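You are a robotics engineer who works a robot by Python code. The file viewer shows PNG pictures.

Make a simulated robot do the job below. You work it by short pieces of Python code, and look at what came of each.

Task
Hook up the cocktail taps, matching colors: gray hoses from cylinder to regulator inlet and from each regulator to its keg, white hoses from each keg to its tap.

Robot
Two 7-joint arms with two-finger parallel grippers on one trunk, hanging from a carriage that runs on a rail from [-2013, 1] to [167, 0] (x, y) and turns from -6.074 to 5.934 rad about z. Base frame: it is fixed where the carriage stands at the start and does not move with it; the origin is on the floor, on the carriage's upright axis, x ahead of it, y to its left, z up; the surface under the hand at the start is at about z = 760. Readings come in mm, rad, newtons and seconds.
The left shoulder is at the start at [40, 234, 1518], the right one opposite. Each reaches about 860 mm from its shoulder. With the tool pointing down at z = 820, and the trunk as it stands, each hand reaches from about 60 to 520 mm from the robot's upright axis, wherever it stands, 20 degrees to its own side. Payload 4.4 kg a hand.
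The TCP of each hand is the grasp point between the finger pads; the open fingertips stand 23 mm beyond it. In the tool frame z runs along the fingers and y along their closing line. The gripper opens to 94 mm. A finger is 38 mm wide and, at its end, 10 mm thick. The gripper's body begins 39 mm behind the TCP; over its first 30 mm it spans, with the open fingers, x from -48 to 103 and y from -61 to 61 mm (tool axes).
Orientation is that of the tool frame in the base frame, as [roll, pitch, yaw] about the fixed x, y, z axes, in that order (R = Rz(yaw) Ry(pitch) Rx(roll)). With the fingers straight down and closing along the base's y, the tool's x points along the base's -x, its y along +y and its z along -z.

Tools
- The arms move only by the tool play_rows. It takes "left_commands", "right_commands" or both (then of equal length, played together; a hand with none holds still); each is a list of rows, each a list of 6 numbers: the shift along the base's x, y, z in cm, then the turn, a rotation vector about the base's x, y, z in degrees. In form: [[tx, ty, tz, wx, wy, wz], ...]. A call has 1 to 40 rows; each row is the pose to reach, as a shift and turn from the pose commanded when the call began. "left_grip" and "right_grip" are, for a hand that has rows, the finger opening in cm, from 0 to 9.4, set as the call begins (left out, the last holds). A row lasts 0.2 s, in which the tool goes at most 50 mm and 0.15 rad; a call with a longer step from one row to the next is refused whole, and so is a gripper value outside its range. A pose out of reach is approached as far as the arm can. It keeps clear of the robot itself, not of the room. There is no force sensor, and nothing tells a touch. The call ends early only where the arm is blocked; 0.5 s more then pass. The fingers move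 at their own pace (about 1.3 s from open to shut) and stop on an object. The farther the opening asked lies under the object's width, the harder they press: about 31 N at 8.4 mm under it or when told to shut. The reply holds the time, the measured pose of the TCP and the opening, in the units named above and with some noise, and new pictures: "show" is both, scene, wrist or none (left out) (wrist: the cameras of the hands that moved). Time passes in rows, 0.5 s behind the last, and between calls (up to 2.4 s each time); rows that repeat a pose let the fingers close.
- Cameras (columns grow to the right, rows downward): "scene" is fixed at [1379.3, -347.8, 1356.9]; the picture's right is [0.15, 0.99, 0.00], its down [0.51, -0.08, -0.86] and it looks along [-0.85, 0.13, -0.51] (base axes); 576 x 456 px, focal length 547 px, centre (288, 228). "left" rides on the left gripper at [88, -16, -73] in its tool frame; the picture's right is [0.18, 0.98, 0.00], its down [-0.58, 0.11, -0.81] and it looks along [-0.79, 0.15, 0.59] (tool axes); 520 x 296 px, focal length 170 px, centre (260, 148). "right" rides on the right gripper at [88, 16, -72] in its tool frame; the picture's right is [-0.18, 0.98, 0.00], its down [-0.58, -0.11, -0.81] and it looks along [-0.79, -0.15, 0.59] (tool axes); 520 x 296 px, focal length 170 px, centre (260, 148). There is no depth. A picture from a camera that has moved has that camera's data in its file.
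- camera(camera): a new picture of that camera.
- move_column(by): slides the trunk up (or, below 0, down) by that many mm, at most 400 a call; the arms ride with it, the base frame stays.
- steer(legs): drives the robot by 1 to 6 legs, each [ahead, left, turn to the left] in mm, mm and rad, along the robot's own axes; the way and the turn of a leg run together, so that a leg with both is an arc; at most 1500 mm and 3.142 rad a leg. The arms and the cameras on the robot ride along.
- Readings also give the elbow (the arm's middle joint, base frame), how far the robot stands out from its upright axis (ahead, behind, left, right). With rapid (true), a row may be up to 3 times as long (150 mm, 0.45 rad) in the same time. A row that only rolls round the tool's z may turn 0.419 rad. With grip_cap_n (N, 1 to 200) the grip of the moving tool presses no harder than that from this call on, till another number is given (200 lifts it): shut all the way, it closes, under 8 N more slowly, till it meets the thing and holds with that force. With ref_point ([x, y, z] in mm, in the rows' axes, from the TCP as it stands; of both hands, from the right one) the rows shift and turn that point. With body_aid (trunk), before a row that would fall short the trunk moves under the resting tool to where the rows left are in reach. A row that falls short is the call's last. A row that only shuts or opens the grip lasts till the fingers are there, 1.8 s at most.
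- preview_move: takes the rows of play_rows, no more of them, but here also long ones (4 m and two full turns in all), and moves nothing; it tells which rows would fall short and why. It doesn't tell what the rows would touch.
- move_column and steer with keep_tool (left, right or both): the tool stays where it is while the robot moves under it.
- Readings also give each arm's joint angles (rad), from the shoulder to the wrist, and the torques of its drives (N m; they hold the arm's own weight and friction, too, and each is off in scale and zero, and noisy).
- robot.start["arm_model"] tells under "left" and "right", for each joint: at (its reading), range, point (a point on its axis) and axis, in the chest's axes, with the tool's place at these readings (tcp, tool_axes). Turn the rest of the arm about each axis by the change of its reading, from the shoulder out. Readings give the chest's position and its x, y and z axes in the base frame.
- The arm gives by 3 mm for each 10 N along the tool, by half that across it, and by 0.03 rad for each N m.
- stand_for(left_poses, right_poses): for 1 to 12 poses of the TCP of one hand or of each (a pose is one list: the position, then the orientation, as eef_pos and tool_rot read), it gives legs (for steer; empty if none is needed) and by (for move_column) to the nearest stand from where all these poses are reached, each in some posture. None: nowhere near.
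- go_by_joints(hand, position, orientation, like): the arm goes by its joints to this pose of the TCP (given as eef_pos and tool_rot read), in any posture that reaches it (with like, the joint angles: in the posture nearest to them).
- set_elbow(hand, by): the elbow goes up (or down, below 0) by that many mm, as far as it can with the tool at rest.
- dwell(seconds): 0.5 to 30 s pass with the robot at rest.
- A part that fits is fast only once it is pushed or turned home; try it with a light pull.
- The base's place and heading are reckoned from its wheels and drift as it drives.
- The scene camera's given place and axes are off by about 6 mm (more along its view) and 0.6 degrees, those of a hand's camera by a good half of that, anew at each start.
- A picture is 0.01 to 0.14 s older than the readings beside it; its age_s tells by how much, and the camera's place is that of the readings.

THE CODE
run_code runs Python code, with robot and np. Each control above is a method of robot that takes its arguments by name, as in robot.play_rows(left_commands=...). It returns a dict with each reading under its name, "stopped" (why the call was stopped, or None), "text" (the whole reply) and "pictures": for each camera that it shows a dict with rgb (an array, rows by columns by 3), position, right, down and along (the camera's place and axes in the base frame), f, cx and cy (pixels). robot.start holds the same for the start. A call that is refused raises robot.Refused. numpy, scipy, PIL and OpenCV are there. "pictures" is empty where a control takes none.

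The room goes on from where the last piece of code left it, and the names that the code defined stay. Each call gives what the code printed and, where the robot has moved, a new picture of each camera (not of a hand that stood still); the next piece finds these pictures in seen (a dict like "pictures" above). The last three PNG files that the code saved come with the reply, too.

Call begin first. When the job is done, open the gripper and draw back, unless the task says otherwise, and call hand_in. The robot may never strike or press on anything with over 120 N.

Request:
begin()

```text
The code runs in /workdir/runs/start0.
time: 0.0
left_eef_pos: [499.3, 74.6, 1149.9]
left_tool_rot: [3.141, 0.001, -3.141]
left_grip_width: 94.1
left_joint angles: [0.754, 0.328, -1.0, 1.623, 0.803, -1.78, 0.981]
left_joint torques: [19.39, -0.43, 7.32, 5.04, -0.09, -0.24, 0.3]
left_elbow: [301.4, 329.2, 1266.6]
right_eef_pos: [475.0, -372.4, 1129.0]
right_tool_rot: [-3.141, -0.001, -3.141]
right_grip_width: 94.0
right_joint angles: [0.442, 0.848, -0.597, 1.702, 0.93, -1.621, 0.485]
right_joint torques: [13.67, 11.31, 7.3, 5.24, -0.03, 0.09, -0.12]
right_elbow: [176.7, -501.8, 1293.9]
trunk travel left (down, up): [-655.0, 115.0]
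robot x, y, heading: [2.4, -1.1, 0.0]
stands out: [553.0, 94.0, 409.0, 587.0]
chest position: [-0.4, -0.4, 1519.3]
chest axes: [[1.0, 0.0, 0.0], [0.0, 1.0, 0.0], [0.0, 0.0, 1.0]]
at 0 s; pictures: scene, right, left
```

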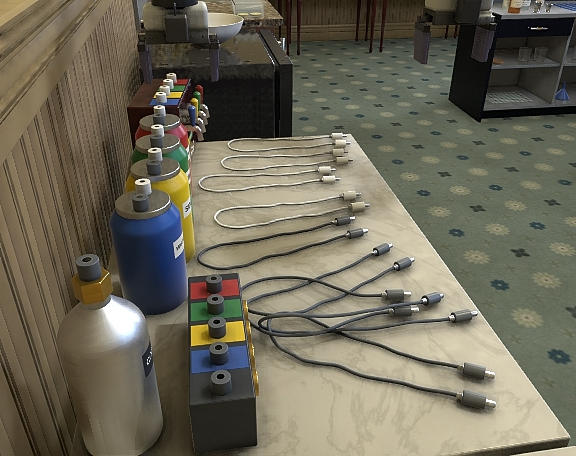

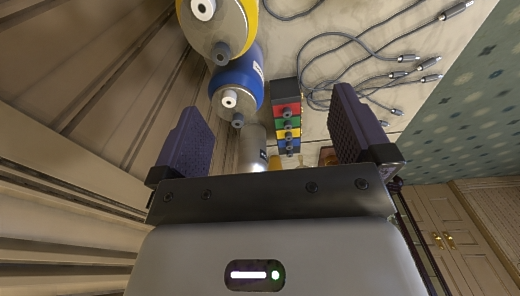

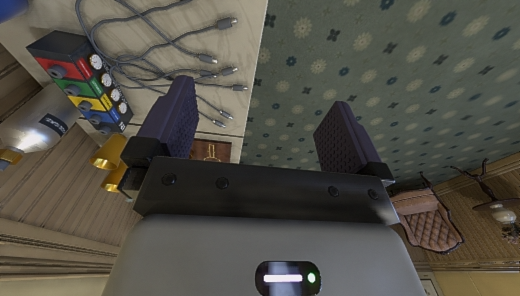

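```python
from PIL import Image
import cv2, json, time
print(robot.start.keys())
print(robot.start['arm_model'])
print(robot.start['text'])
P=robot.start['pictures']
for k,v in P.items():
    print(k,{a:b for a,b in v.items() if a!='rgb'})
def save(p,name,s=2,crop=None):
    im=p['rgb'] if isinstance(p,dict) else p
    if crop: im=im[crop[1]:crop[3],crop[0]:crop[2]]
    im=cv2.resize(np.ascontiguousarray(im),None,fx=s,fy=s,interpolation=cv2.INTER_CUBIC)
    Image.fromarray(im).save(name)
save(P['scene'],'a.png',2.5)
save(P['right'],'b.png',3)
save(P['left'],'c.png',3)
```

```text
dict_keys(['stopped', 'text', 'time', 'left_eef_pos', 'left_tool_rot', 'left_grip_width', 'left_joint angles', 'left_joint torques', 'left_elbow', 'right_eef_pos', 'right_tool_rot', 'right_grip_width', 'right_joint angles', 'right_joint torques', 'right_elbow', 'trunk travel left (down, up)', 'robot x, y, heading', 'stands out', 'chest position', 'chest axes', 'pictures', 'arm_model'])
{'left': {'at': [0.75451, 0.32847, -1.00025, 1.62385, 0.80268, -1.78093, 0.98088], 'range': [[-1.15192, 2.96706], [-0.40143, 2.56563], [-2.56563, 2.56563], [0.03491, 2.51327], [-2.86234, 2.86234], [-2.00713, 2.00713], [-3.00197, 3.00197]], 'point': [[40.0, 161.4, 0.0], [40.0, 234.4, 0.0], [112.8, 270.6, -77.5], [300.9, 330.2, -252.9], [378.8, 254.3, -252.4], [499.3, 74.5, -206.3], [499.3, 74.5, -261.3]], 'axis': [[0.0, -1.0, 0.0], [0.7286, 0.0, 0.6849], [-0.6483, -0.3225, 0.6897], [-0.4939, -0.5113, -0.7034], [-0.5442, 0.8126, -0.2085], [-0.8309, -0.5565, 0.0], [0.0001, -0.0001, 1.0]], 'slides': [False, False, False, False, False, False, False], 'tcp': [499.3, 74.5, -368.3], 'tool_axes': [[-1.0, -0.0002, 0.0001], [-0.0002, 1.0, 0.0001], [-0.0001, 0.0001, -1.0]]}, 'right': {'at': [0.44122, 0.84806, -0.59655, 1.70222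, 0.92974, -1.62176, 0.48573], 'range': [[-1.15192, 2.96706], [-0.40143, 2.56563], [-2.56563, 2.56563], [0.03491, 2.51327], [-2.86234, 2.86234], [-2.00713, 2.00713], [-3.00197, 3.00197]], 'point': [[40.0, -161.4, 0.0], [40.0, -234.3, 0.0], [71.7, -318.6, -67.2], [174.8, -503.6, -224.9], [279.3, -476.7, -238.2], [474.8, -373.4, -226.9], [474.8, -373.4, -281.9]], 'axis': [[0.0, -1.0, 0.0], [-0.9043, 0.0, -0.427], [0.2825, -0.75, -0.5981], [0.2431, -0.5472, 0.8009], [0.8829, 0.4667, 0.0509], [0.4673, -0.8841, 0.0008], [0.0003, -0.0008, -1.0]], 'slides': [False, False, False, False, False, False, False], 'tcp': [474.8, -373.5, -388.9], 'tool_axes': [[-1.0, -0.0004, -0.0003], [-0.0004, 1.0, -0.0008], [0.0003, -0.0008, -1.0]]}}
time: 0.0
left_eef_pos: [499.3, 74.6, 1149.9]
left_tool_rot: [3.141, 0.001, -3.141]
left_grip_width: 94.1
left_joint angles: [0.754, 0.328, -1.0, 1.623, 0.803, -1.78, 0.981]
left_joint torques: [19.39, -0.43, 7.32, 5.04, -0.09, -0.24, 0.3]
left_elbow: [301.4, 329.2, 1266.6]
right_eef_pos: [475.0, -372.4, 1129.0]
right_tool_rot: [-3.141, -0.001, -3.141]
right_grip_width: 94.0
right_joint angles: [0.442, 0.848, -0.597, 1.702, 0.93, -1.621, 0.485]
right_joint torques: [13.67, 11.31, 7.3, 5.24, -0.03, 0.09, -0.12]
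right_elbow: [176.7, -501.8, 1293.9]
trunk travel left (down, up): [-655.0, 115.0]
robot x, y, heading: [2.4, -1.1, 0.0]
stands out: [553.0, 94.0, 409.0, 587.0]
chest position: [-0.4, -0.4, 1519.3]
chest axes: [[1.0, 0.0, 0.0], [0.0, 1.0, 0.0], [0.0, 0.0, 1.0]]
scene {'position': array([1379.3, -347.8, 1356.9]), 'right': array([0.1547, 0.988 , 0.    ]), 'down': array([ 0.507 , -0.0794, -0.8583]), 'along': array([-0.848 ,  0.1328, -0.5132]), 'f': 547.1, 'cx': 288.0, 'cy': 228.0, 'age_s': 0.043}
right {'position': array([ 388. , -356.9, 1202.5]), 'right': array([ 0.184 ,  0.9829, -0.002 ]), 'down': array([ 0.5802, -0.1069,  0.8075]), 'along': array([ 0.7935, -0.1497, -0.5899]), 'f': 170.4, 'cx': 260.0, 'cy': 148.0, 'age_s': 0.029}
left {'position': array([ 410.9,   57.8, 1222.1]), 'right': array([-1.851e-01,  9.827e-01, -8.000e-04]), 'down': array([0.5808, 0.1101, 0.8066]), 'along': array([ 0.7927,  0.1489, -0.5911]), 'f': 170.4, 'cx': 260.0, 'cy': 148.0, 'age_s': 0.028}
at 0 s; pictures: a.png, b.png, c.png
```

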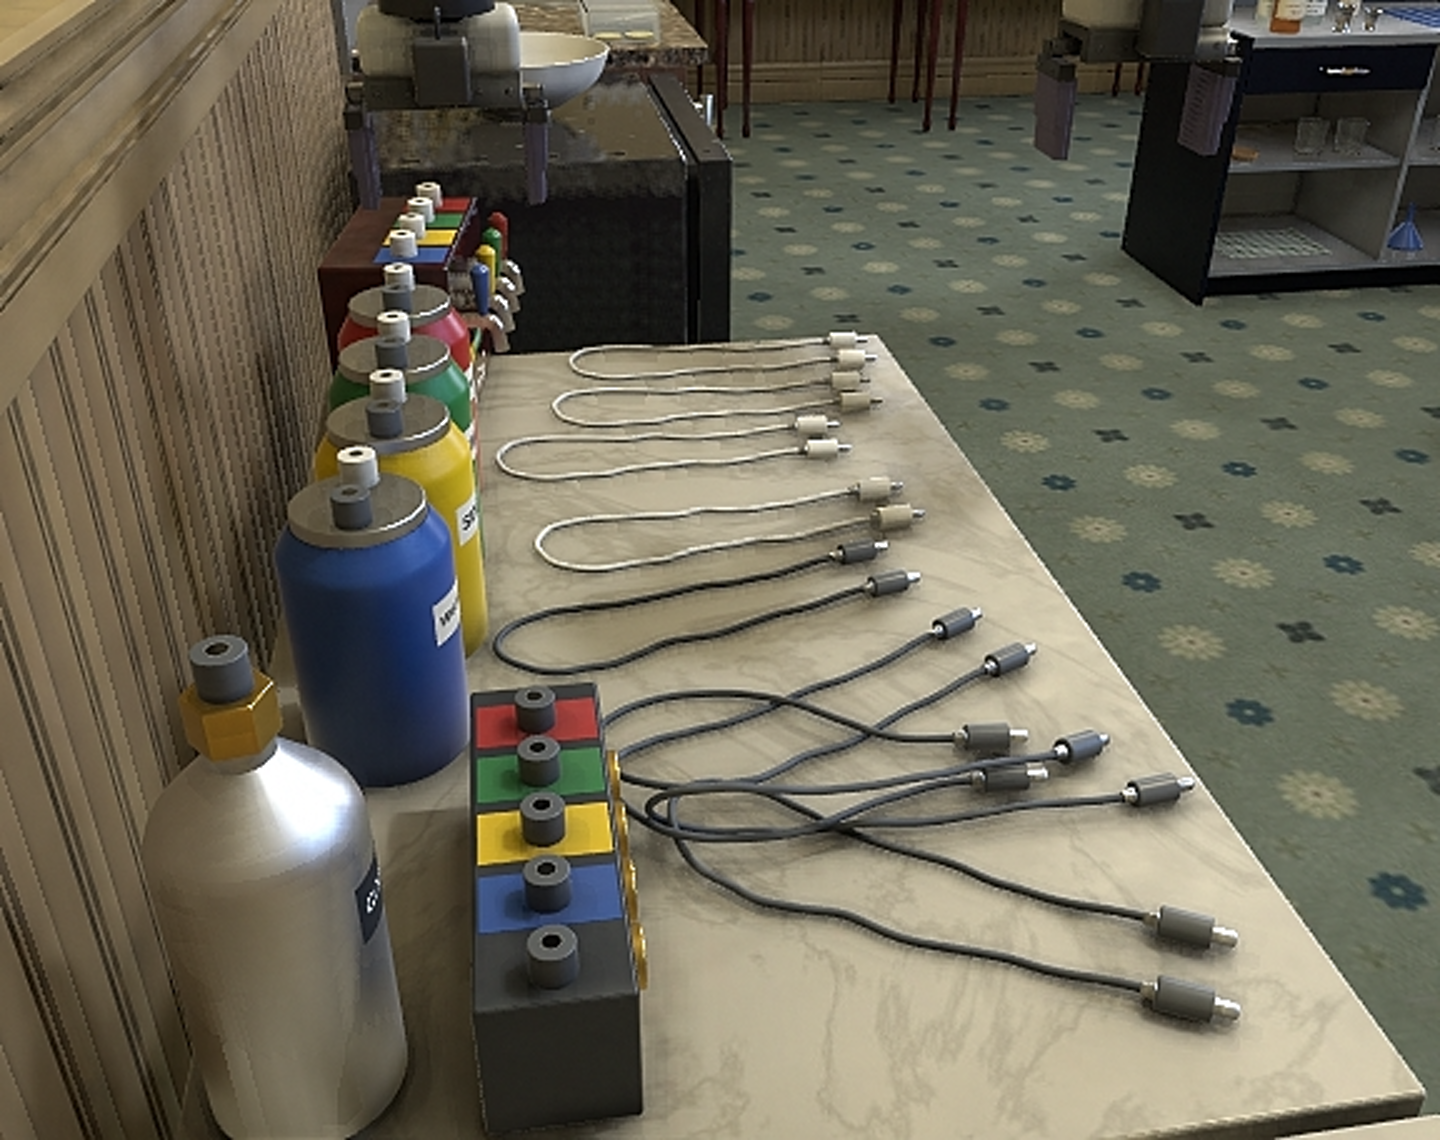

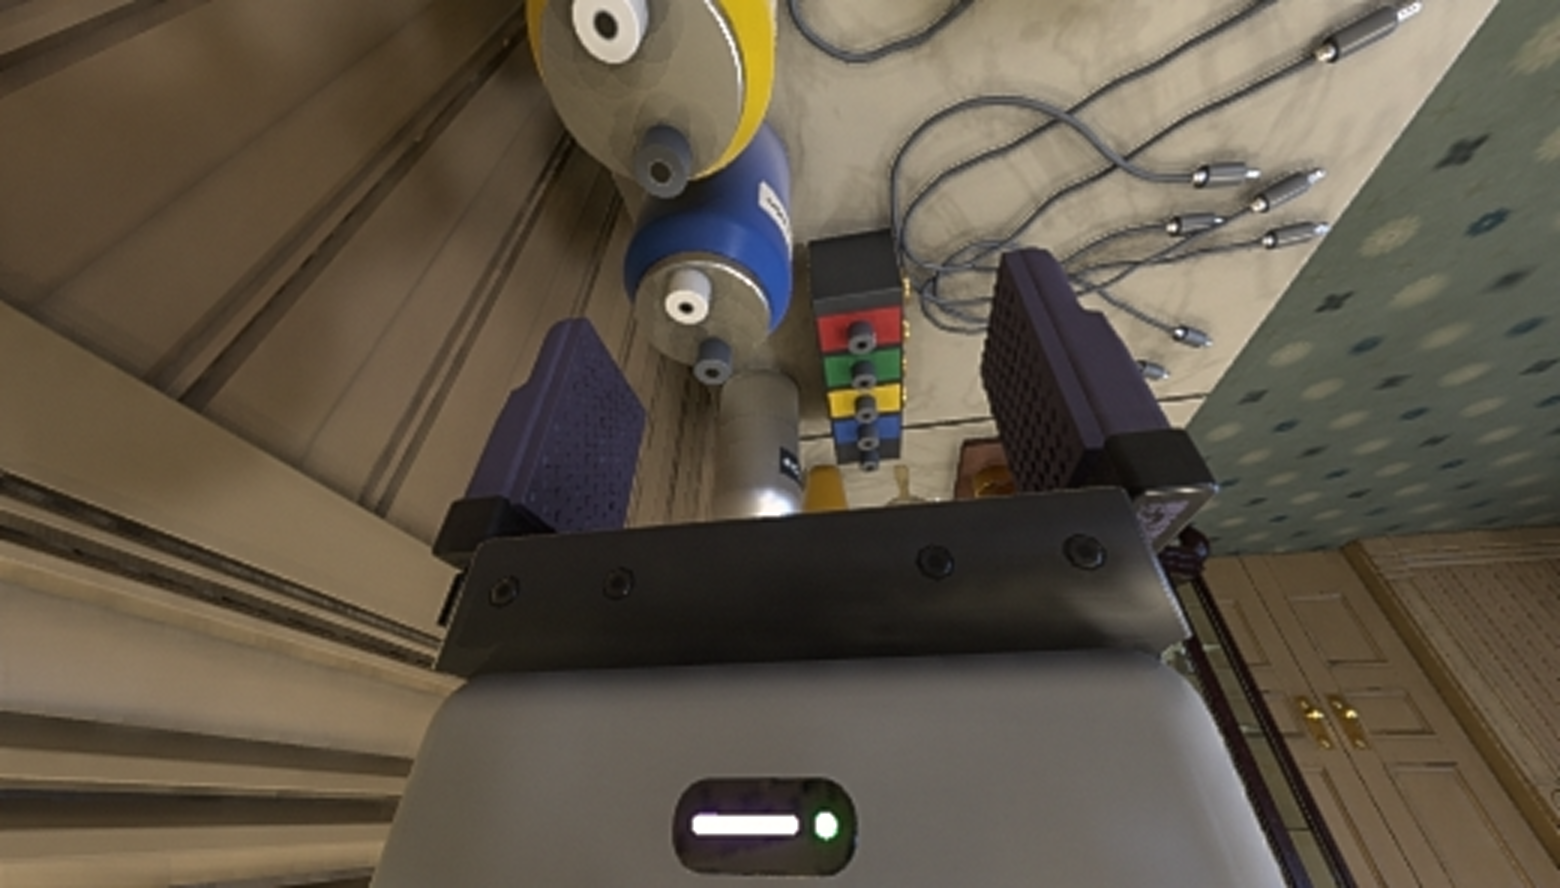

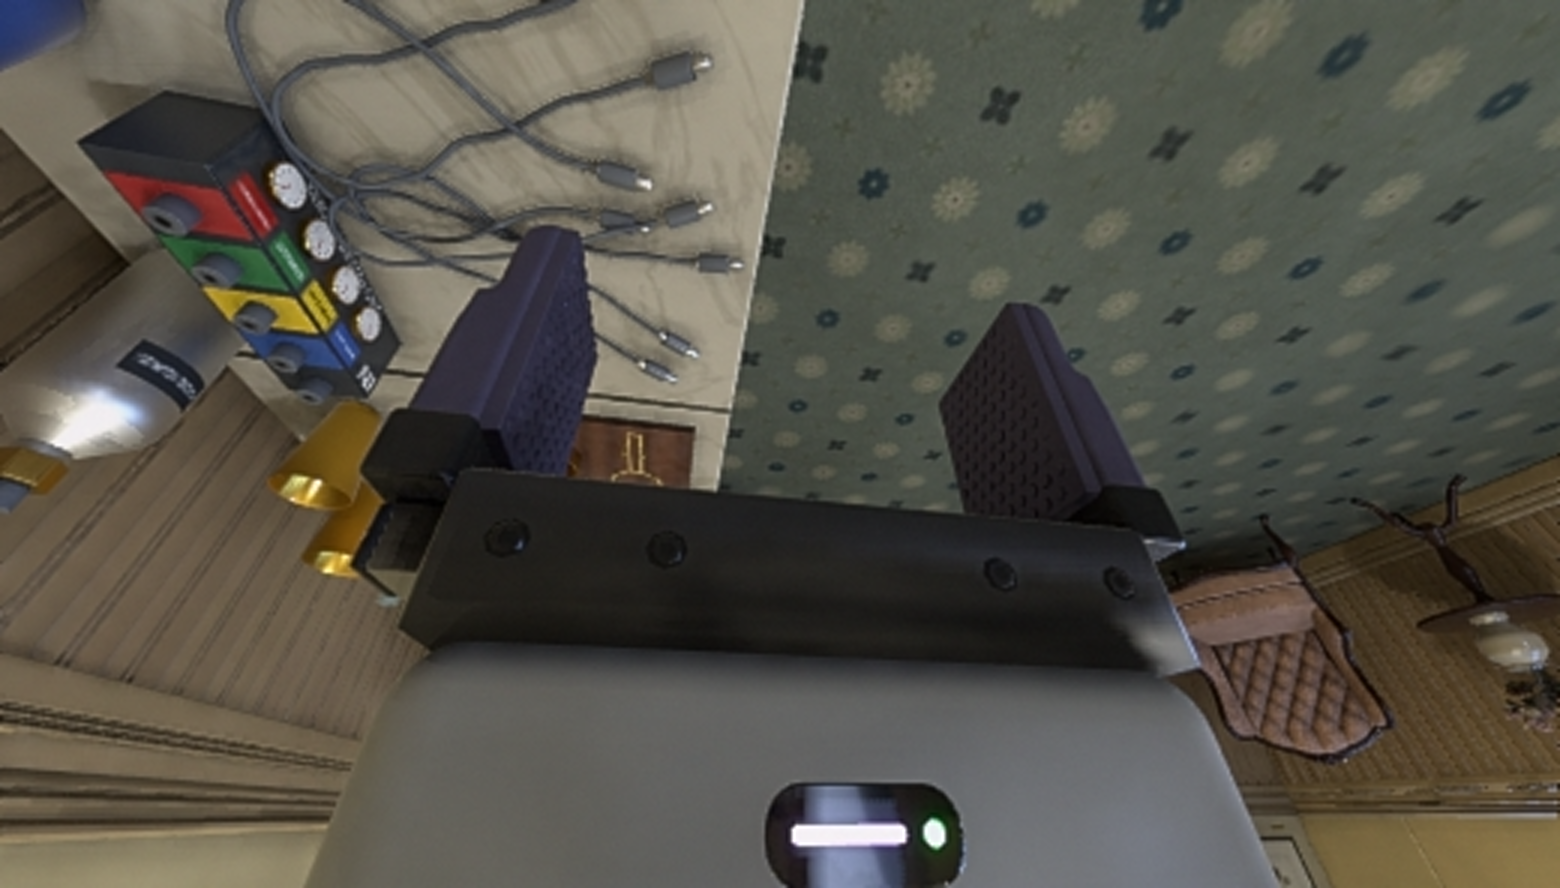

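```python
from scipy.spatial.transform import Rotation as Rot
np.set_printoptions(precision=1,suppress=True,linewidth=160)
def ray(p,u,v):
    d=np.array(p['along'])+np.array(p['right'])*(u-p['cx'])/p['f']+np.array(p['down'])*(v-p['cy'])/p['f']
    return np.array(p['position'],float),d/np.linalg.norm(d)
def onz(p,u,v,z):
    o,d=ray(p,u,v); return o+d*(z-o[2])/d[2]
def proj(p,X):
    X=np.asarray(X,float)-p['position']
    z=X@p['along']
    return np.stack([p['cx']+p['f']*(X@p['right'])/z,p['cy']+p['f']*(X@p['down'])/z],-1)
def tri(obs):
    A=np.zeros((3,3));b=np.zeros(3)
    for p,u,v in obs:
        o,d=ray(p,u,v);M=np.eye(3)-np.outer(d,d);A+=M;b+=M@o
    X=np.linalg.solve(A,b)
    return X,[np.round(proj(p,X)-[u,v],1) for p,u,v in obs]
S=P['scene'];Rr=P['right'];L=P['left']
def s(u,v):return (S,u/2.5,v/2.5)
def r(u,v):return (Rr,u/3,v/3)
def l(u,v):return (L,u/3,v/3)
for n,o in dict(regR=[s(535,696),r(862,343),l(157,214)],regG=[s(538,746),r(864,380),l(205,272)],regY=[s(542,804),r(866,412),l(243,322)],regB=[s(547,869),r(868,441),l(277,362)],regIn=[s(552,941),r(870,465),l(305,397)],
  kBg=[s(351,492),r(712,372)],kBw=[s(357,454),r(686,306)],kYg=[s(384,409),r(661,172)],kYw=[s(386,376),r(604,22)],cyl=[s(217,649),l(3,505)],
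  p1=[s(1185,927),r(1190,336),l(678,343)],p2=[s(1185,1000),l(657,370)],p3=[s(1158,790),r(1293,235),l(717,263)],p4=[s(1080,747),r(1288,190),l(686,213)],p5=[s(985,738),r(1224,174),l(620,176)],p6=[s(1008,660),r(1365,32),l(677,71)]).items():
    print(n,*tri(o))
for uv in [(1425,1090),(876,334),(490,353),(190,1080),(483,1130),(642,1112),(380,785),(310,1140)]:
    print(uv,onz(*s(*uv),760))
for uv in [(843,340),(851,359),(846,381),(856,402),(812,424),(821,449),(874,490),(893,517),(855,551),(888,584),(955,624),(1008,660)]:
    print(uv,onz(*s(*uv),771))
for uv in [(570,362),(553,408),(497,458),(537,545),(495,645)]:
    print(uv,onz(*s(*uv),763))
```

```text
regR [ 697.5 -350.1  868.3] [array([ 2.8, -1.6]), array([-2.5, -1.4]), array([1.9, 2.4])]
regG [ 746.5 -350.6  867.9] [array([ 2.9, -1.5]), array([-2.2, -0.9]), array([1.3, 1.5])]
regY [ 797.  -351.2  867.8] [array([ 2.5, -1.9]), array([-2. , -0.3]), array([1.6, 0.7])]
regB [ 847.7 -351.3  867.5] [array([ 2.3, -2. ]), array([-1.8, -0.3]), array([1.5, 0.7])]
regIn [ 897.8 -351.4  867.5] [array([ 2.4, -2.1]), array([-1.7, -0. ]), array([1.5, 0.3])]
kBg [ 616.8 -450.2  969.8] [array([3.4, 0.8]), array([-2.5,  0.9])]
kBw [ 563.3 -449.9  969.4] [array([3.5, 0.9]), array([-3.1,  1.1])]
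kYg [ 490.4 -436.9  967.8] [array([3.3, 0.7]), array([-4. ,  1.2])]
kYw [ 434.9 -437.8  969. ] [array([3.5, 0.8]), array([-5.4,  1.6])]
cyl [ 871.1 -482.2 1026.1] [array([2.8, 3.1]), array([-3.1,  0.8])]
p1 [847.9  14.5 768. ] [array([ 2.4, -1.2]), array([-0.9, -1.3]), array([-0.5,  0.8])]
p2 [897.8 -10.4 763.9] [array([ 1., -0.]), array([-0.3, -0.2])]
p3 [730.   50.7 769.3] [array([ 2.1, -1.3]), array([-1.1, -1.6]), array([-0.5,  1.1])]
p4 [680.6  17.5 771.7] [array([ 2.9, -1.6]), array([-1.9, -1.7]), array([-0.7,  1.1])]
p5 [657.9 -41.2 769.4] [array([ 3.7, -1.7]), array([-2.4, -1.5]), array([-0.8,  1. ])]
p6 [569.8   5.5 769.9] [array([ 3.2, -1.5]), array([-2.2, -2.2]), array([-1.2,  1.4])]
(1425, 1090) [970.1  87.2 760. ]
(876, 334) [-121.3   75.9  760. ]
(490, 353) [-131.8 -380.6  760. ]
(190, 1080) [ 864.3 -548.1  760. ]
(483, 1130) [ 918.7 -396.8  760. ]
(642, 1112) [ 920.5 -316.3  760. ]
(380, 785) [ 636.3 -463.2  760. ]
(310, 1140) [ 911.1 -482.4  760. ]
(843, 340) [-81.   25.5 771. ]
(851, 359) [-23.  21. 771.]
(846, 381) [ 37.3   0.8 771. ]
(856, 402) [ 93.5  -1.8 771. ]
(812, 424) [140.  -59.1 771. ]
(821, 449) [198.3 -62.7 771. ]
(874, 490) [290.7 -33.1 771. ]
(893, 517) [344.  -29.4 771. ]
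(855, 551) [397.8 -77.3 771. ]
(888, 584) [454.6 -63.4 771. ]
(955, 624) [521.  -27.1 771. ]
(1008, 660) [575.   -2.6 771. ]
(570, 362) [ -82.8 -291.1  763. ]
(553, 408) [  41.6 -316.7  763. ]
(497, 458) [ 152.7 -377.   763. ]
(537, 545) [ 331.2 -345.3  763. ]
(495, 645) [ 482.9 -383.9  763. ]
at 0 s; pictures: none, as the robot has not moved
```

```python
for uv in [(0,130),(120,255),(300,440)]: print('wall/table',onz(*l(*uv),760))
def xline(a,b):
    o1,d1=ray(*a);o2,d2=ray(*b)
    t=np.linalg.solve(np.array([d1[1:],-d2[1:]]).T,(o2-o1)[1:]);return (o1+t[0]*d1)[1:]
def aty(a,y):
    o,d=ray(*a);return o+d*(y-o[1])/d[1]
for uv in [(0,400),(150,200),(300,10),(0,230),(0,130),(0,70),(335,5),(345,100)]: print('scene',uv,aty(s(*uv),-560),aty(s(*uv),-600))
for uv in [(0,300),(400,520),(0,470),(0,540),(0,630),(0,740),(0,860)]: print('right',uv,aty(r(*uv),-560),aty(r(*uv),-600))
print(xline(s(0,400),r(0,300)))
AM=robot.start['arm_model']
def fk(hand,q,full=False):
    m=AM[hand];R=np.eye(3);t=np.zeros(3);pts=[];axs=[]
    for i in range(7):
        p=np.array(m['point'][i]);a=np.array(m['axis'][i]);a=a/np.linalg.norm(a)
        pts.append(R@p+t);axs.append(R@a)
        Ri=Rot.from_rotvec(a*(q[i]-m['at'][i])).as_matrix()
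        t=t+R@(p-Ri@p);R=R@Ri
    X=R@np.array(m['tcp'])+t;Rt=R@np.array(m['tool_axes']).T
    return (X,Rt,np.array(pts),np.array(axs)) if full else (X,Rt)
for h in ['left','right']:
    X,Rt,pts,axs=fk(h,np.zeros(7),True);print(h,X);print(np.round(Rt,2));print(pts);print(np.round(axs,2))
help(robot.play_rows); print([a for a in dir(robot) if not a.startswith('_')])
```

```text
wall/table [ 716.8 -546.   760. ]
wall/table [ 835.9 -545.9  760. ]
wall/table [1155.9 -542.2  760. ]
scene (0, 400) [ 821.3 -560.  1128.3] [ 716.1 -600.  1085.3]
scene (150, 200) [ 514.2 -560.  1125.3] [ 351.1 -600.  1081.6]
scene (300, 10) [-315.9 -560.  1108.3] [-635.5 -600.  1061.4]
scene (0, 230) [ 770.  -560.  1183.8] [ 655.1 -600.  1151.2]
scene (0, 130) [ 738.4 -560.  1217.8] [ 617.6 -600.  1191.6]
scene (0, 70) [ 719.  -560.  1238.8] [ 594.6 -600.  1216.5]
scene (335, 5) [-697.3 -560.  1057.7] [-1088.7  -600.   1001.3]
scene (345, 100) [-659.7 -560.   938.9] [-1044.   -600.    860.1]
right (0, 300) [ 431.8 -560.  1100.4] [ 440.4 -600.  1080.3]
right (400, 520) [ 556.4 -560.  1096.4] [ 589.5 -600.  1075.5]
right (0, 470) [ 454.6 -560.  1135.5] [ 467.7 -600.  1122.3]
right (0, 540) [ 463.6 -560.  1149.6] [ 478.5 -600.  1139.1]
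right (0, 630) [ 475.1 -560.  1167.2] [ 492.2 -600.  1160.3]
right (0, 740) [ 488.7 -560.  1188.3] [ 508.6 -600.  1185.6]
right (0, 860) [ 503.2 -560.  1210.7] [ 525.9 -600.  1212.3]
[-608.7 1075.9]
left [  40.   234.4 -861.9]
[[-1.  0. -0.]
 [ 0.  1. -0.]
 [ 0. -0. -1.]]
[[  40.   161.4    0. ]
 [  40.   234.4    0. ]
 [  40.   234.4 -112.3]
 [  71.3  234.4 -374.5]
 [  40.   234.4 -478.6]
 [  40.   234.4 -699.9]
 [  40.   234.4 -754.9]]
[[ 0. -1.  0.]
 [ 1.  0. -0.]
 [ 0.  0.  1.]
 [ 0. -1.  0.]
 [ 0.  0.  1.]
 [-0. -1.  0.]
 [ 0.  0.  1.]]
right [  40.  -234.3 -862.1]
[[-1.  0. -0.]
 [ 0.  1.  0.]
 [ 0.  0. -1.]]
[[  40.  -161.4    0. ]
 [  40.  -234.3    0. ]
 [  40.  -234.3 -112.4]
 [  71.3 -234.3 -374.6]
 [  40.  -234.3 -478.7]
 [  40.1 -234.4 -700.1]
 [  40.1 -234.3 -755.1]]
[[ 0. -1.  0.]
 [-1.  0.  0.]
 [ 0.  0. -1.]
 [ 0. -1. -0.]
 [ 0.  0. -1.]
 [ 0. -1. -0.]
 [-0.  0. -1.]]
Help on function call in module __main__:

call(**given)

['Refused', 'start']
at 0 s; pictures: none, as the robot has not moved
```

```python
from scipy.optimize import least_squares
def Rz(a): return Rot.from_euler('z',a).as_matrix()
def Rx(a): return Rot.from_euler('x',a).as_matrix()
def Ry(a): return Rot.from_euler('y',a).as_matrix()
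D=np.radians
def toolR(yaw,pitch):
    # yaw: direction the camera side/forward (0 => -y); pitch 0: tool straight down, 90: horizontal pointing -y with camera on top
    R0=np.array([[0,-1,0],[-1,0,0],[0,0,-1]],float).T
    return Rz(D(yaw))@Rx(-D(pitch))@R0
print(np.round(toolR(0,0),2),np.round(toolR(0,90),2),np.round(toolR(0,-15),2))
def jac(hand,q):
    X,Rt,pts,axs=fk(hand,q,True)
    return X,Rt,np.vstack([np.cross(axs,X-pts).T,axs.T]),pts
def ik(hand,X,R,chest,head,q0,it=60,center=0.15):
    Rh=Rz(head);Xc=Rh.T@(np.array(X)-chest);Rc=Rh.T@R
    rg=np.array(AM[hand]['range']);mid=rg.mean(1);hw=(rg[:,1]-rg[:,0])/2
    q=np.array(q0,float)
    for i in range(it):
        x,Rt,J,pts=jac(hand,q)
        e=np.r_[(Xc-x)/300,Rot.from_matrix(Rc@Rt.T).as_rotvec()]
        J=J.copy();J[:3]/=300
        Jp=J.T@np.linalg.inv(J@J.T+1e-4*np.eye(6))
        u=(q-mid)/hw
        dq=Jp@e+(np.eye(7)-Jp@J)@(-center*u**5*hw*(i<it-8))
        m=np.abs(dq).max()
        if m>0.3:dq*=0.3/m
        q=np.clip(q+dq,rg[:,0],rg[:,1])
    x,Rt,J,pts=jac(hand,q)
    err=np.linalg.norm(Xc-x)+300*np.linalg.norm(Rot.from_matrix(Rc@Rt.T).as_rotvec())
    marg=np.minimum(q-rg[:,0],rg[:,1]-q).min()
    return q,err,marg,(Rh@pts.T).T+chest
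np.set_printoptions(precision=2,suppress=True,linewidth=170)
qL=np.array(robot.start['left_joint angles'])
T={'pk900':([898,-10,790],toolR(15,-15)),'pk570':([570,0,790],toolR(25,-15)),'cyl':([871,-468,1055],toolR(0,75)),'in':([898,-337,897],toolR(0,75)),'rR':([697,-337,897],toolR(0,75)),'kB':([617,-436,1000],toolR(0,75))}
t0=time.time()
for head in [0,-30,-60,-90]:
  for cz in [1300,1400]:
    print('head',head,'cz',cz)
    for n,(X,R) in T.items():
        q,e,m,pts=ik('left',X,R,np.array([160,0,cz]),D(head),qL,40)
        print('  ',n,q,round(e,1),round(m,2),pts[3].round())
print(time.time()-t0)
```

```text
[[ 0. -1.  0.]
 [-1.  0.  0.]
 [ 0.  0. -1.]] [[ 0. -1.  0.]
 [-0.  0. -1.]
 [ 1.  0. -0.]] [[ 0.  -1.   0. ]
 [-1.   0.   0.3]
 [-0.3  0.  -1. ]]
head 0 cz 1300
   pk900 [ 0.94 -0.21 -0.92  0.43  0.33 -1.49  2.33] 195.5 0.2 [ 503.  134. 1103.]
   pk570 [ 0.16 -0.4  -0.27  1.32 -0.52 -1.78  2.33] 0.0 0.0 [284.  81. 967.]
   cyl [ 1.   -0.34 -0.58  0.42  1.2  -0.95  1.87] 414.7 0.06 [ 507.   93. 1135.]
   in [ 0.84 -0.34 -0.53  0.42  1.24 -1.06  1.52] 326.8 0.06 [ 477.   95. 1088.]
   rR [ 0.72 -0.36 -0.58  0.42  1.54 -0.8   1.43] 167.4 0.04 [ 446.   87. 1058.]
   kB [ 0.83 -0.4  -1.21  0.71  1.78 -0.48  1.92] 115.6 0.0 [ 453.   61. 1083.]
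head 0 cz 1400
   pk900 [ 0.84 -0.19 -0.98  0.42  0.31 -1.39  2.28] 269.5 0.21 [ 482.  139. 1171.]
   pk570 [ 0.25 -0.36 -0.25  0.92 -0.46 -1.47  2.47] 0.0 0.04 [ 316.   95. 1071.]
   cyl [ 0.88 -0.33 -0.62  0.42  1.16 -0.98  1.73] 447.2 0.07 [ 485.   95. 1199.]
   in [ 0.75 -0.33 -0.59  0.42  1.2  -1.08  1.39] 410.9 0.07 [ 455.   96. 1162.]
   rR [ 0.56 -0.35 -0.53  0.42  1.44 -0.81  1.32] 202.4 0.05 [ 407.   92. 1121.]
   kB [ 0.85 -0.4  -0.22  0.03  1.44 -0.67  1.12] 402.3 0.0 [ 478.   82. 1198.]
head -30 cz 1300
   pk900 [ 0.93  0.21 -0.56  0.33  0.38 -1.4   2.37] 42.0 0.3 [ 613.   81. 1100.]
   pk570 [ 0.01 -0.39  0.24  1.74 -0.59 -1.81  2.21] 0.0 0.02 [273.  51. 950.]
   cyl [ 1.08 -0.22 -0.29  0.42  1.4  -0.81  1.77] 128.0 0.18 [ 556.  -63. 1155.]
   in [ 0.88 -0.07 -0.15  0.42  1.53 -0.95  1.43] 125.4 0.34 [ 564.    4. 1087.]
   rR [ 0.51 -0.02 -0.39  1.03  1.41 -0.72  1.79] 0.0 0.38 [484.  63. 988.]
   kB [ 0.53 -0.23 -0.42  1.21  0.91 -0.74  2.25] 0.0 0.17 [ 442.   -6. 1003.]
head -30 cz 1400
   pk900 [ 0.91  0.13 -0.64  0.09  0.4  -1.17  2.34] 113.2 0.06 [ 596.   54. 1190.]
   pk570 [ 0.04 -0.33  0.29  1.41 -0.52 -1.54  2.34] 0.0 0.08 [ 293.   65. 1044.]
   cyl [ 0.95 -0.24 -0.28  0.42  1.43 -0.81  1.59] 184.8 0.17 [ 534.  -56. 1213.]
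   in [ 0.77 -0.08 -0.18  0.42  1.55 -0.98  1.27] 212.8 0.32 [ 538.   12. 1153.]
   rR [ 0.72 -0.19  0.09  0.26  1.51 -0.84  1.02] 0.0 0.21 [ 509.   -8. 1143.]
   kB [ 0.59 -0.15 -0.64  0.88  1.45 -0.47  1.84] 0.0 0.25 [ 470.    4. 1109.]
head -60 cz 1300
   pk900 [ 0.29  0.52  0.42  0.98  0.13 -1.66  2.27] 0.0 0.35 [ 613.   78. 1003.]
   pk570 [-0.09 -0.4   0.79  2.02 -0.43 -1.81  2.15] 3.0 0.0 [269.  29. 946.]
   cyl [ 0.81  0.3   0.2   0.89  1.18 -0.95  1.98] 0.0 0.7 [ 622. -101. 1075.]
   in [ 0.6   0.39  0.36  0.67  1.48 -1.03  1.49] 0.0 0.64 [ 624.  -30. 1034.]
   rR [ 0.1   0.15  0.22  1.54  1.23 -0.83  1.98] 0.0 0.55 [472.  56. 936.]
   kB [ 0.27 -0.18  0.24  1.73  0.72 -1.01  2.23] 0.0 0.23 [396. -56. 951.]
head -60 cz 1400
   pk900 [ 0.57  0.6  -0.14  0.23  0.48 -1.13  2.3 ] 6.6 0.19 [ 660.   18. 1155.]
   pk570 [-0.08 -0.36  0.82  1.69 -0.39 -1.53  2.25] 0.0 0.04 [ 283.   35. 1041.]
   cyl [ 0.88  0.28  0.27  0.44  1.37 -0.88  1.51] 0.0 0.41 [ 627. -117. 1196.]
   in [ 0.65  0.37  0.3   0.33  1.73 -1.03  1.14] 66.9 0.3 [ 625.  -47. 1143.]
   rR [ 0.14  0.15  0.2   1.18  1.54 -0.74  1.53] 0.0 0.55 [ 479.   41. 1039.]
   kB [ 0.2  -0.06  0.13  1.48  0.97 -0.74  2.04] 0.0 0.35 [ 421.  -18. 1040.]
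head -90 cz 1300
   pk900 [-0.62  1.47 -0.81  1.14  2.34 -0.55 -3.  ] 235.3 0.0 [ 765.  -22. 1239.]
   pk570 [-0.14  1.45 -1.42  2.11  0.44 -0.6  -1.51] 0.0 0.41 [ 762.  -34. 1223.]
   cyl [ 0.03  0.73  0.68  1.36  1.47 -0.86  2.22] 0.0 0.78 [ 658.  -72. 1034.]
   in [-0.06  0.54  1.    1.06  1.65 -1.08  1.63] 0.0 0.93 [609. -37. 991.]
   rR [-0.43  0.26  0.68  1.78  1.56 -0.63  1.96] 0.0 0.66 [509.  85. 965.]
   kB [ 0.11 -0.14  0.89  2.06  0.85 -1.18  2.2 ] 0.0 0.26 [ 367. -101.  930.]
head -90 cz 1400
   pk900 [-0.39  1.   -0.36  0.62  1.67 -0.87 -3.  ] 246.4 0.0 [ 703.   14. 1192.]
   pk570 [-0.07  1.21 -1.49  1.77  0.52 -0.51 -1.62] 0.0 0.74 [ 734.  -31. 1239.]
   cyl [ 0.1   0.62  0.69  1.12  1.57 -0.85  1.87] 0.0 1.02 [ 628.  -93. 1110.]
   in [ 0.16  0.63  1.08  0.43  1.64 -1.17  1.14] 0.0 0.4 [ 638. -100. 1120.]
   rR [-0.25  0.13  0.78  1.44  1.68 -0.79  1.53] 0.0 0.53 [ 465.   28. 1037.]
   kB [-0.08 -0.03  0.72  1.8   1.08 -0.82  2.05] 0.0 0.37 [ 403.  -33. 1024.]
0.6523318290710449
at 0 s; pictures: none, as the robot has not moved
```

```python
st=robot.start
def upd(res):
    global st
    st=res
    if res.get('stopped'): print('STOPPED:',res['stopped'])
    return res
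def pose(h,res=None):
    res=res or st
    return np.array(res[h+'_eef_pos'],float),Rot.from_euler('xyz',res[h+'_tool_rot']).as_matrix()
for i in range(5):
    a=robot.camera(camera='left')
    print(a['time'],a['left_eef_pos'],a['left_tool_rot'],a['left_grip_width'],a['pictures']['left']['position'],a['robot x, y, heading'],a['chest position'],a['left_joint torques'])
print(a['text'])
upd(a);
```

```text
Traceback (most recent call last):
  File "code5", line 13, in <module>
    print(a['time'],a['left_eef_pos'],a['left_tool_rot'],a['left_grip_width'],a['pictures']['left']['position'],a['robot x, y, heading'],a['chest position'],a['left_joint torques'])
          ~^^^^^^^^
KeyError: 'time'
at 0 s; pictures: none, as the robot has not moved
```

```python
print(a.keys(),a['text'])
for i in range(5):
    a=robot.dwell(seconds=0.5)
    print(a['time'],a['left_eef_pos'],a['left_tool_rot'],a['left_grip_width'],a['robot x, y, heading'],a['chest position'],a['left_joint torques'])
    p=robot.camera(camera='left')['pictures']['left'];print(p['position'],p['along']*1000,p['right']*1000)
upd(a);
```

```text
dict_keys(['stopped', 'text', 'taken', 'pictures']) taken
0.5 [499.2, 74.5, 1150.0] [3.141, 0.001, -3.141] 94.1 [2.4, -1.1, 0.0] [-0.4, -0.4, 1519.3] [19.2, -0.44, 7.35, 5.1, -0.1, -0.3, 0.23]
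[ 410.8   57.7 1222.1] [ 792.8  148.7 -591.2] [-185.1  982.7   -1.1]
1.0 [499.3, 74.6, 1150.0] [3.141, 0.001, -3.141] 94.1 [2.4, -1.1, 0.0] [-0.4, -0.4, 1519.3] [19.16, -0.28, 7.08, 5.2, -0.09, -0.31, 0.29]
[ 410.9   57.7 1222.1] [ 792.7  148.8 -591.2] [-185.1  982.7   -0.8]
1.5 [499.3, 74.6, 1150.0] [3.141, 0.001, -3.141] 94.1 [2.4, -1.1, 0.0] [-0.4, -0.4, 1519.3] [19.24, -0.33, 7.5, 5.29, -0.11, -0.27, 0.26]
[ 410.9   57.8 1222.1] [ 792.7  148.8 -591.2] [-185.1  982.7   -0.9]
2.0 [499.3, 74.6, 1150.0] [3.141, 0.001, -3.141] 94.1 [2.4, -1.1, 0.0] [-0.4, -0.4, 1519.3] [19.19, -0.5, 7.39, 5.49, -0.11, -0.28, 0.3]
[ 410.9   57.8 1222.1] [ 792.8  148.9 -591.1] [-185.2  982.7   -0.9]
2.5 [499.3, 74.6, 1150.0] [3.141, 0.001, -3.141] 94.1 [2.4, -1.1, 0.0] [-0.4, -0.4, 1519.3] [18.92, -0.46, 7.51, 5.45, -0.06, -0.33, 0.29]
[ 410.9   57.8 1222.1] [ 792.8  148.9 -591.1] [-185.1  982.7   -0.9]
at 3 s; pictures: scene
```

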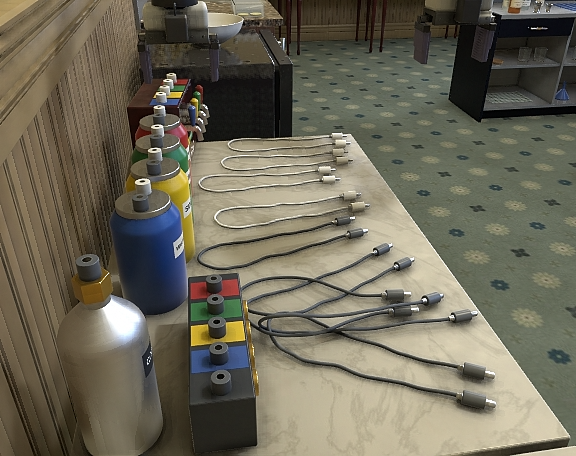

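```python
cmd={h:pose(h) for h in ['left','right']}
def resync():
    for h in cmd: cmd[h]=pose(h)
def rows_for(h,way,v=40,w=0.12,ease=True):
    p0,R0=cmd[h];rows=[];pa,Ra=p0,R0
    for (pb,Rb) in way:
        pb=np.array(pb,float); Rb=Ra if Rb is None else Rb
        rv=Rot.from_matrix(Rb@Ra.T).as_rotvec()
        n=max(1,int(np.ceil(max(np.linalg.norm(pb-pa)/v,np.linalg.norm(rv)/w))))
        for i in range(1,n+1):
            t=i/n
            rows.append((pa+(pb-pa)*t,Rot.from_rotvec(rv*t).as_matrix()@Ra))
        pa,Ra=pb,Rb
    return rows
def relrows(h,rows):
    p0,R0=cmd[h]
    return [list(map(float,np.r_[(p-p0)/10,np.degrees(Rot.from_matrix(R@R0.T).as_rotvec())])) for p,R in rows]
def status(h):
    p,R=pose(h);pc,Rc=cmd[h]
    print(h,'at',p,'err',p-pc,'rot err',np.degrees(Rot.from_matrix(R@Rc.T).as_rotvec()),'grip',st[h+'_grip_width'],'q',st[h+'_joint angles'],'elb',st[h+'_elbow'],'chest z',st['chest position'][2])
def play(h,rows,grip=None,hold=1,quiet=False,**kw):
    rows=list(rows)+[rows[-1]]*hold
    while rows:
        part,rows=rows[:40],rows[40:]
        args={h+'_commands':relrows(h,part)}
        if grip is not None: args[h+'_grip']=grip/10
        res=upd(robot.play_rows(**args,**kw))
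        cmd[h]=part[-1]
        if res.get('stopped'):
            print(res['text']);status(h);cmd[h]=pose(h);raise RuntimeError('stopped')
    if not quiet: status(h)
    return res
def move(h,p=None,R=None,v=35,w=0.1,**kw):
    if p is None:p=cmd[h][0]
    return play(h,rows_for(h,[(p,R)],v,w),**kw)
def shift(h,d,**kw): return move(h,cmd[h][0]+np.array(d,float),None,**kw)
def preview(h,way):
    res=robot.preview_move(**{h+'_commands':relrows(h,rows_for(h,way,150,0.4))});print(res['text'])
def cam(c,n=1):
    ps=[robot.camera(camera=c)['pictures'][c] for i in range(n)]
    p=dict(ps[-1])
    if n>1:
        p['rgb']=np.mean([q['rgb'] for q in ps],0).round().astype(np.uint8)
        for k in ['position','right','down','along']: p[k]=np.mean([q[k] for q in ps],0)
    if c!='scene': p['tcp']=pose(c)
    p['name']=c
    return p
shift('right',[0,130,20])
print(st['text'])
```

```text
right at [ 475.9 -240.9 1147.2] err [ 0.9  1.5 -1.8] rot err [-0.06 -0.    0.  ] grip 94.0 q [0.531, 0.625, -0.705, 1.808, 0.819, -1.794, 0.728] elb [220.8, -436.9, 1258.9] chest z 1519.3
time: 4.0
left_eef_pos: [499.3, 74.7, 1150.0]
left_tool_rot: [3.141, 0.001, -3.141]
left_grip_width: 94.1
left_joint angles: [0.754, 0.328, -1.0, 1.623, 0.803, -1.78, 0.981]
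left_joint torques: [18.85, -0.54, 7.24, 5.23, -0.07, -0.26, 0.3]
left_elbow: [301.4, 329.2, 1266.6]
right_eef_pos: [475.9, -240.9, 1147.2]
right_tool_rot: [-3.14, -0.001, -3.141]
right_grip_width: 94.0
right_joint angles: [0.531, 0.625, -0.705, 1.808, 0.819, -1.794, 0.728]
right_joint torques: [14.07, 6.27, 6.84, 5.7, 0.09, 0.16, -0.25]
right_elbow: [220.8, -436.9, 1258.9]
right joints allow a turn about the tool's z of: [2.443, -4.014]
trunk travel left (down, up): [-655.0, 115.0]
robot x, y, heading: [2.4, -1.1, 0.0]
stands out: [553.0, 94.0, 409.0, 521.0]
chest position: [-0.4, -0.3, 1519.3]
chest axes: [[1.0, 0.0, 0.0], [0.0, 1.0, 0.0002], [0.0, -0.0002, 1.0]]
at 4 s; pictures: scene, right
```

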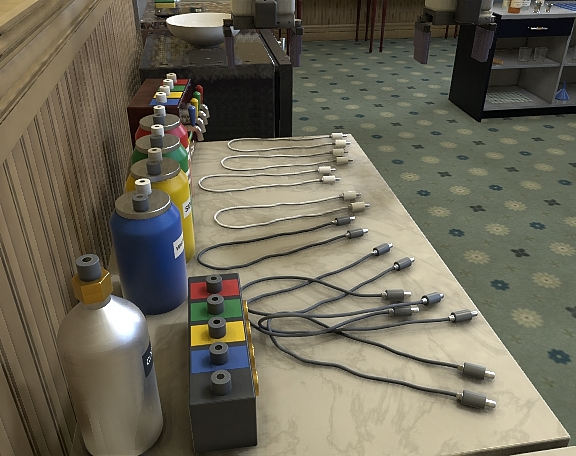

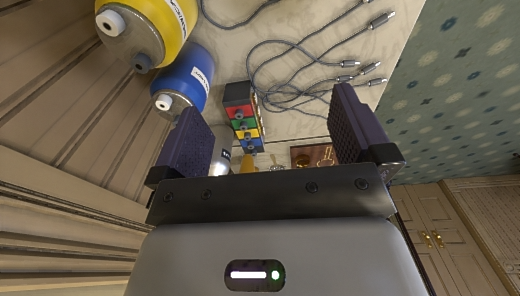

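```python
move('right',[330,-200,1160])
print(st['stands out'])
```

```text
right at [ 330.1 -200.4 1160.9] err [ 0.1 -0.4  0.9] rot err [-0.06 -0.11 -0.  ] grip 94.0 q [0.407, 0.778, -0.887, 2.285, 0.824, -1.812, 1.126] elb [171.5, -482.5, 1265.4] chest z 1519.4
[553.0, 94.0, 409.0, 560.0]
at 5 s; pictures: scene, right
```

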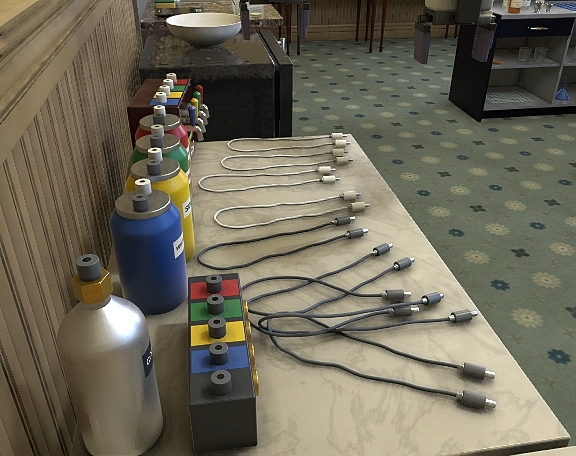

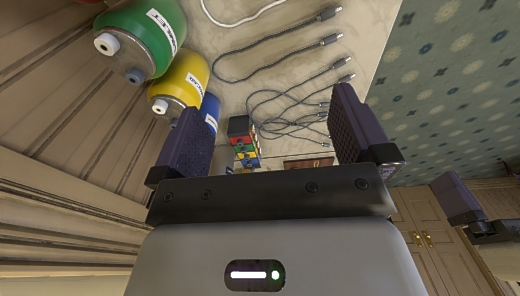

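```python
upd(robot.set_elbow(hand='right',by=-60));resync();status('right');print(st['stands out'])
```

```text
right at [ 329.8 -200.6 1160.2] err [0. 0. 0.] rot err [0. 0. 0.] grip 94.0 q [0.192, 0.597, -0.595, 2.283, 0.668, -2.0, 0.909] elb [127.9, -428.9, 1210.9] chest z 1519.5
[553.0, 94.0, 409.0, 511.0]
at 7 s; pictures: scene
```

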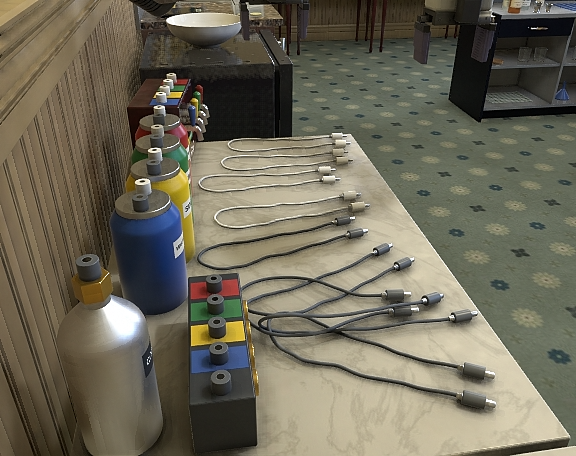

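```python
upd(robot.steer(legs=[[0,0,-1.17]]));resync();print(st['text'])
V1={c:cam(c) for c in ['left','right','scene']}
save(V1['left'],'a.png',3);save(V1['right'],'b.png',3)
```

```text
time: 9.9
left_eef_pos: [264.3, -429.6, 1149.2]
left_tool_rot: [-3.141, -0.001, 1.974]
left_grip_width: 94.1
left_joint angles: [0.754, 0.328, -1.0, 1.623, 0.803, -1.78, 0.981]
left_joint torques: [18.64, -0.02, 7.51, 5.18, -0.08, -0.14, 0.25]
left_elbow: [423.4, -146.4, 1264.9]
right_eef_pos: [-54.0, -382.0, 1160.1]
right_tool_rot: [-3.141, 0.0, 1.976]
right_grip_width: 94.0
right_joint angles: [0.192, 0.597, -0.597, 2.283, 0.668, -1.998, 0.911]
right_joint torques: [9.24, 4.97, 4.49, 6.25, -0.05, 0.04, -0.09]
right_elbow: [-346.7, -287.8, 1209.9]
trunk travel left (down, up): [-656.0, 114.0]
robot x, y, heading: [1.1, 4.7, -1.17]
stands out: [553.0, 94.0, 409.0, 511.0]
chest position: [-0.3, -0.4, 1519.5]
chest axes: [[0.3941, -0.919, 0.0], [0.919, 0.3941, 0.0001], [-0.0001, 0.0, 1.0]]
at 10 s; pictures: scene, right, left, a.png, b.png
```

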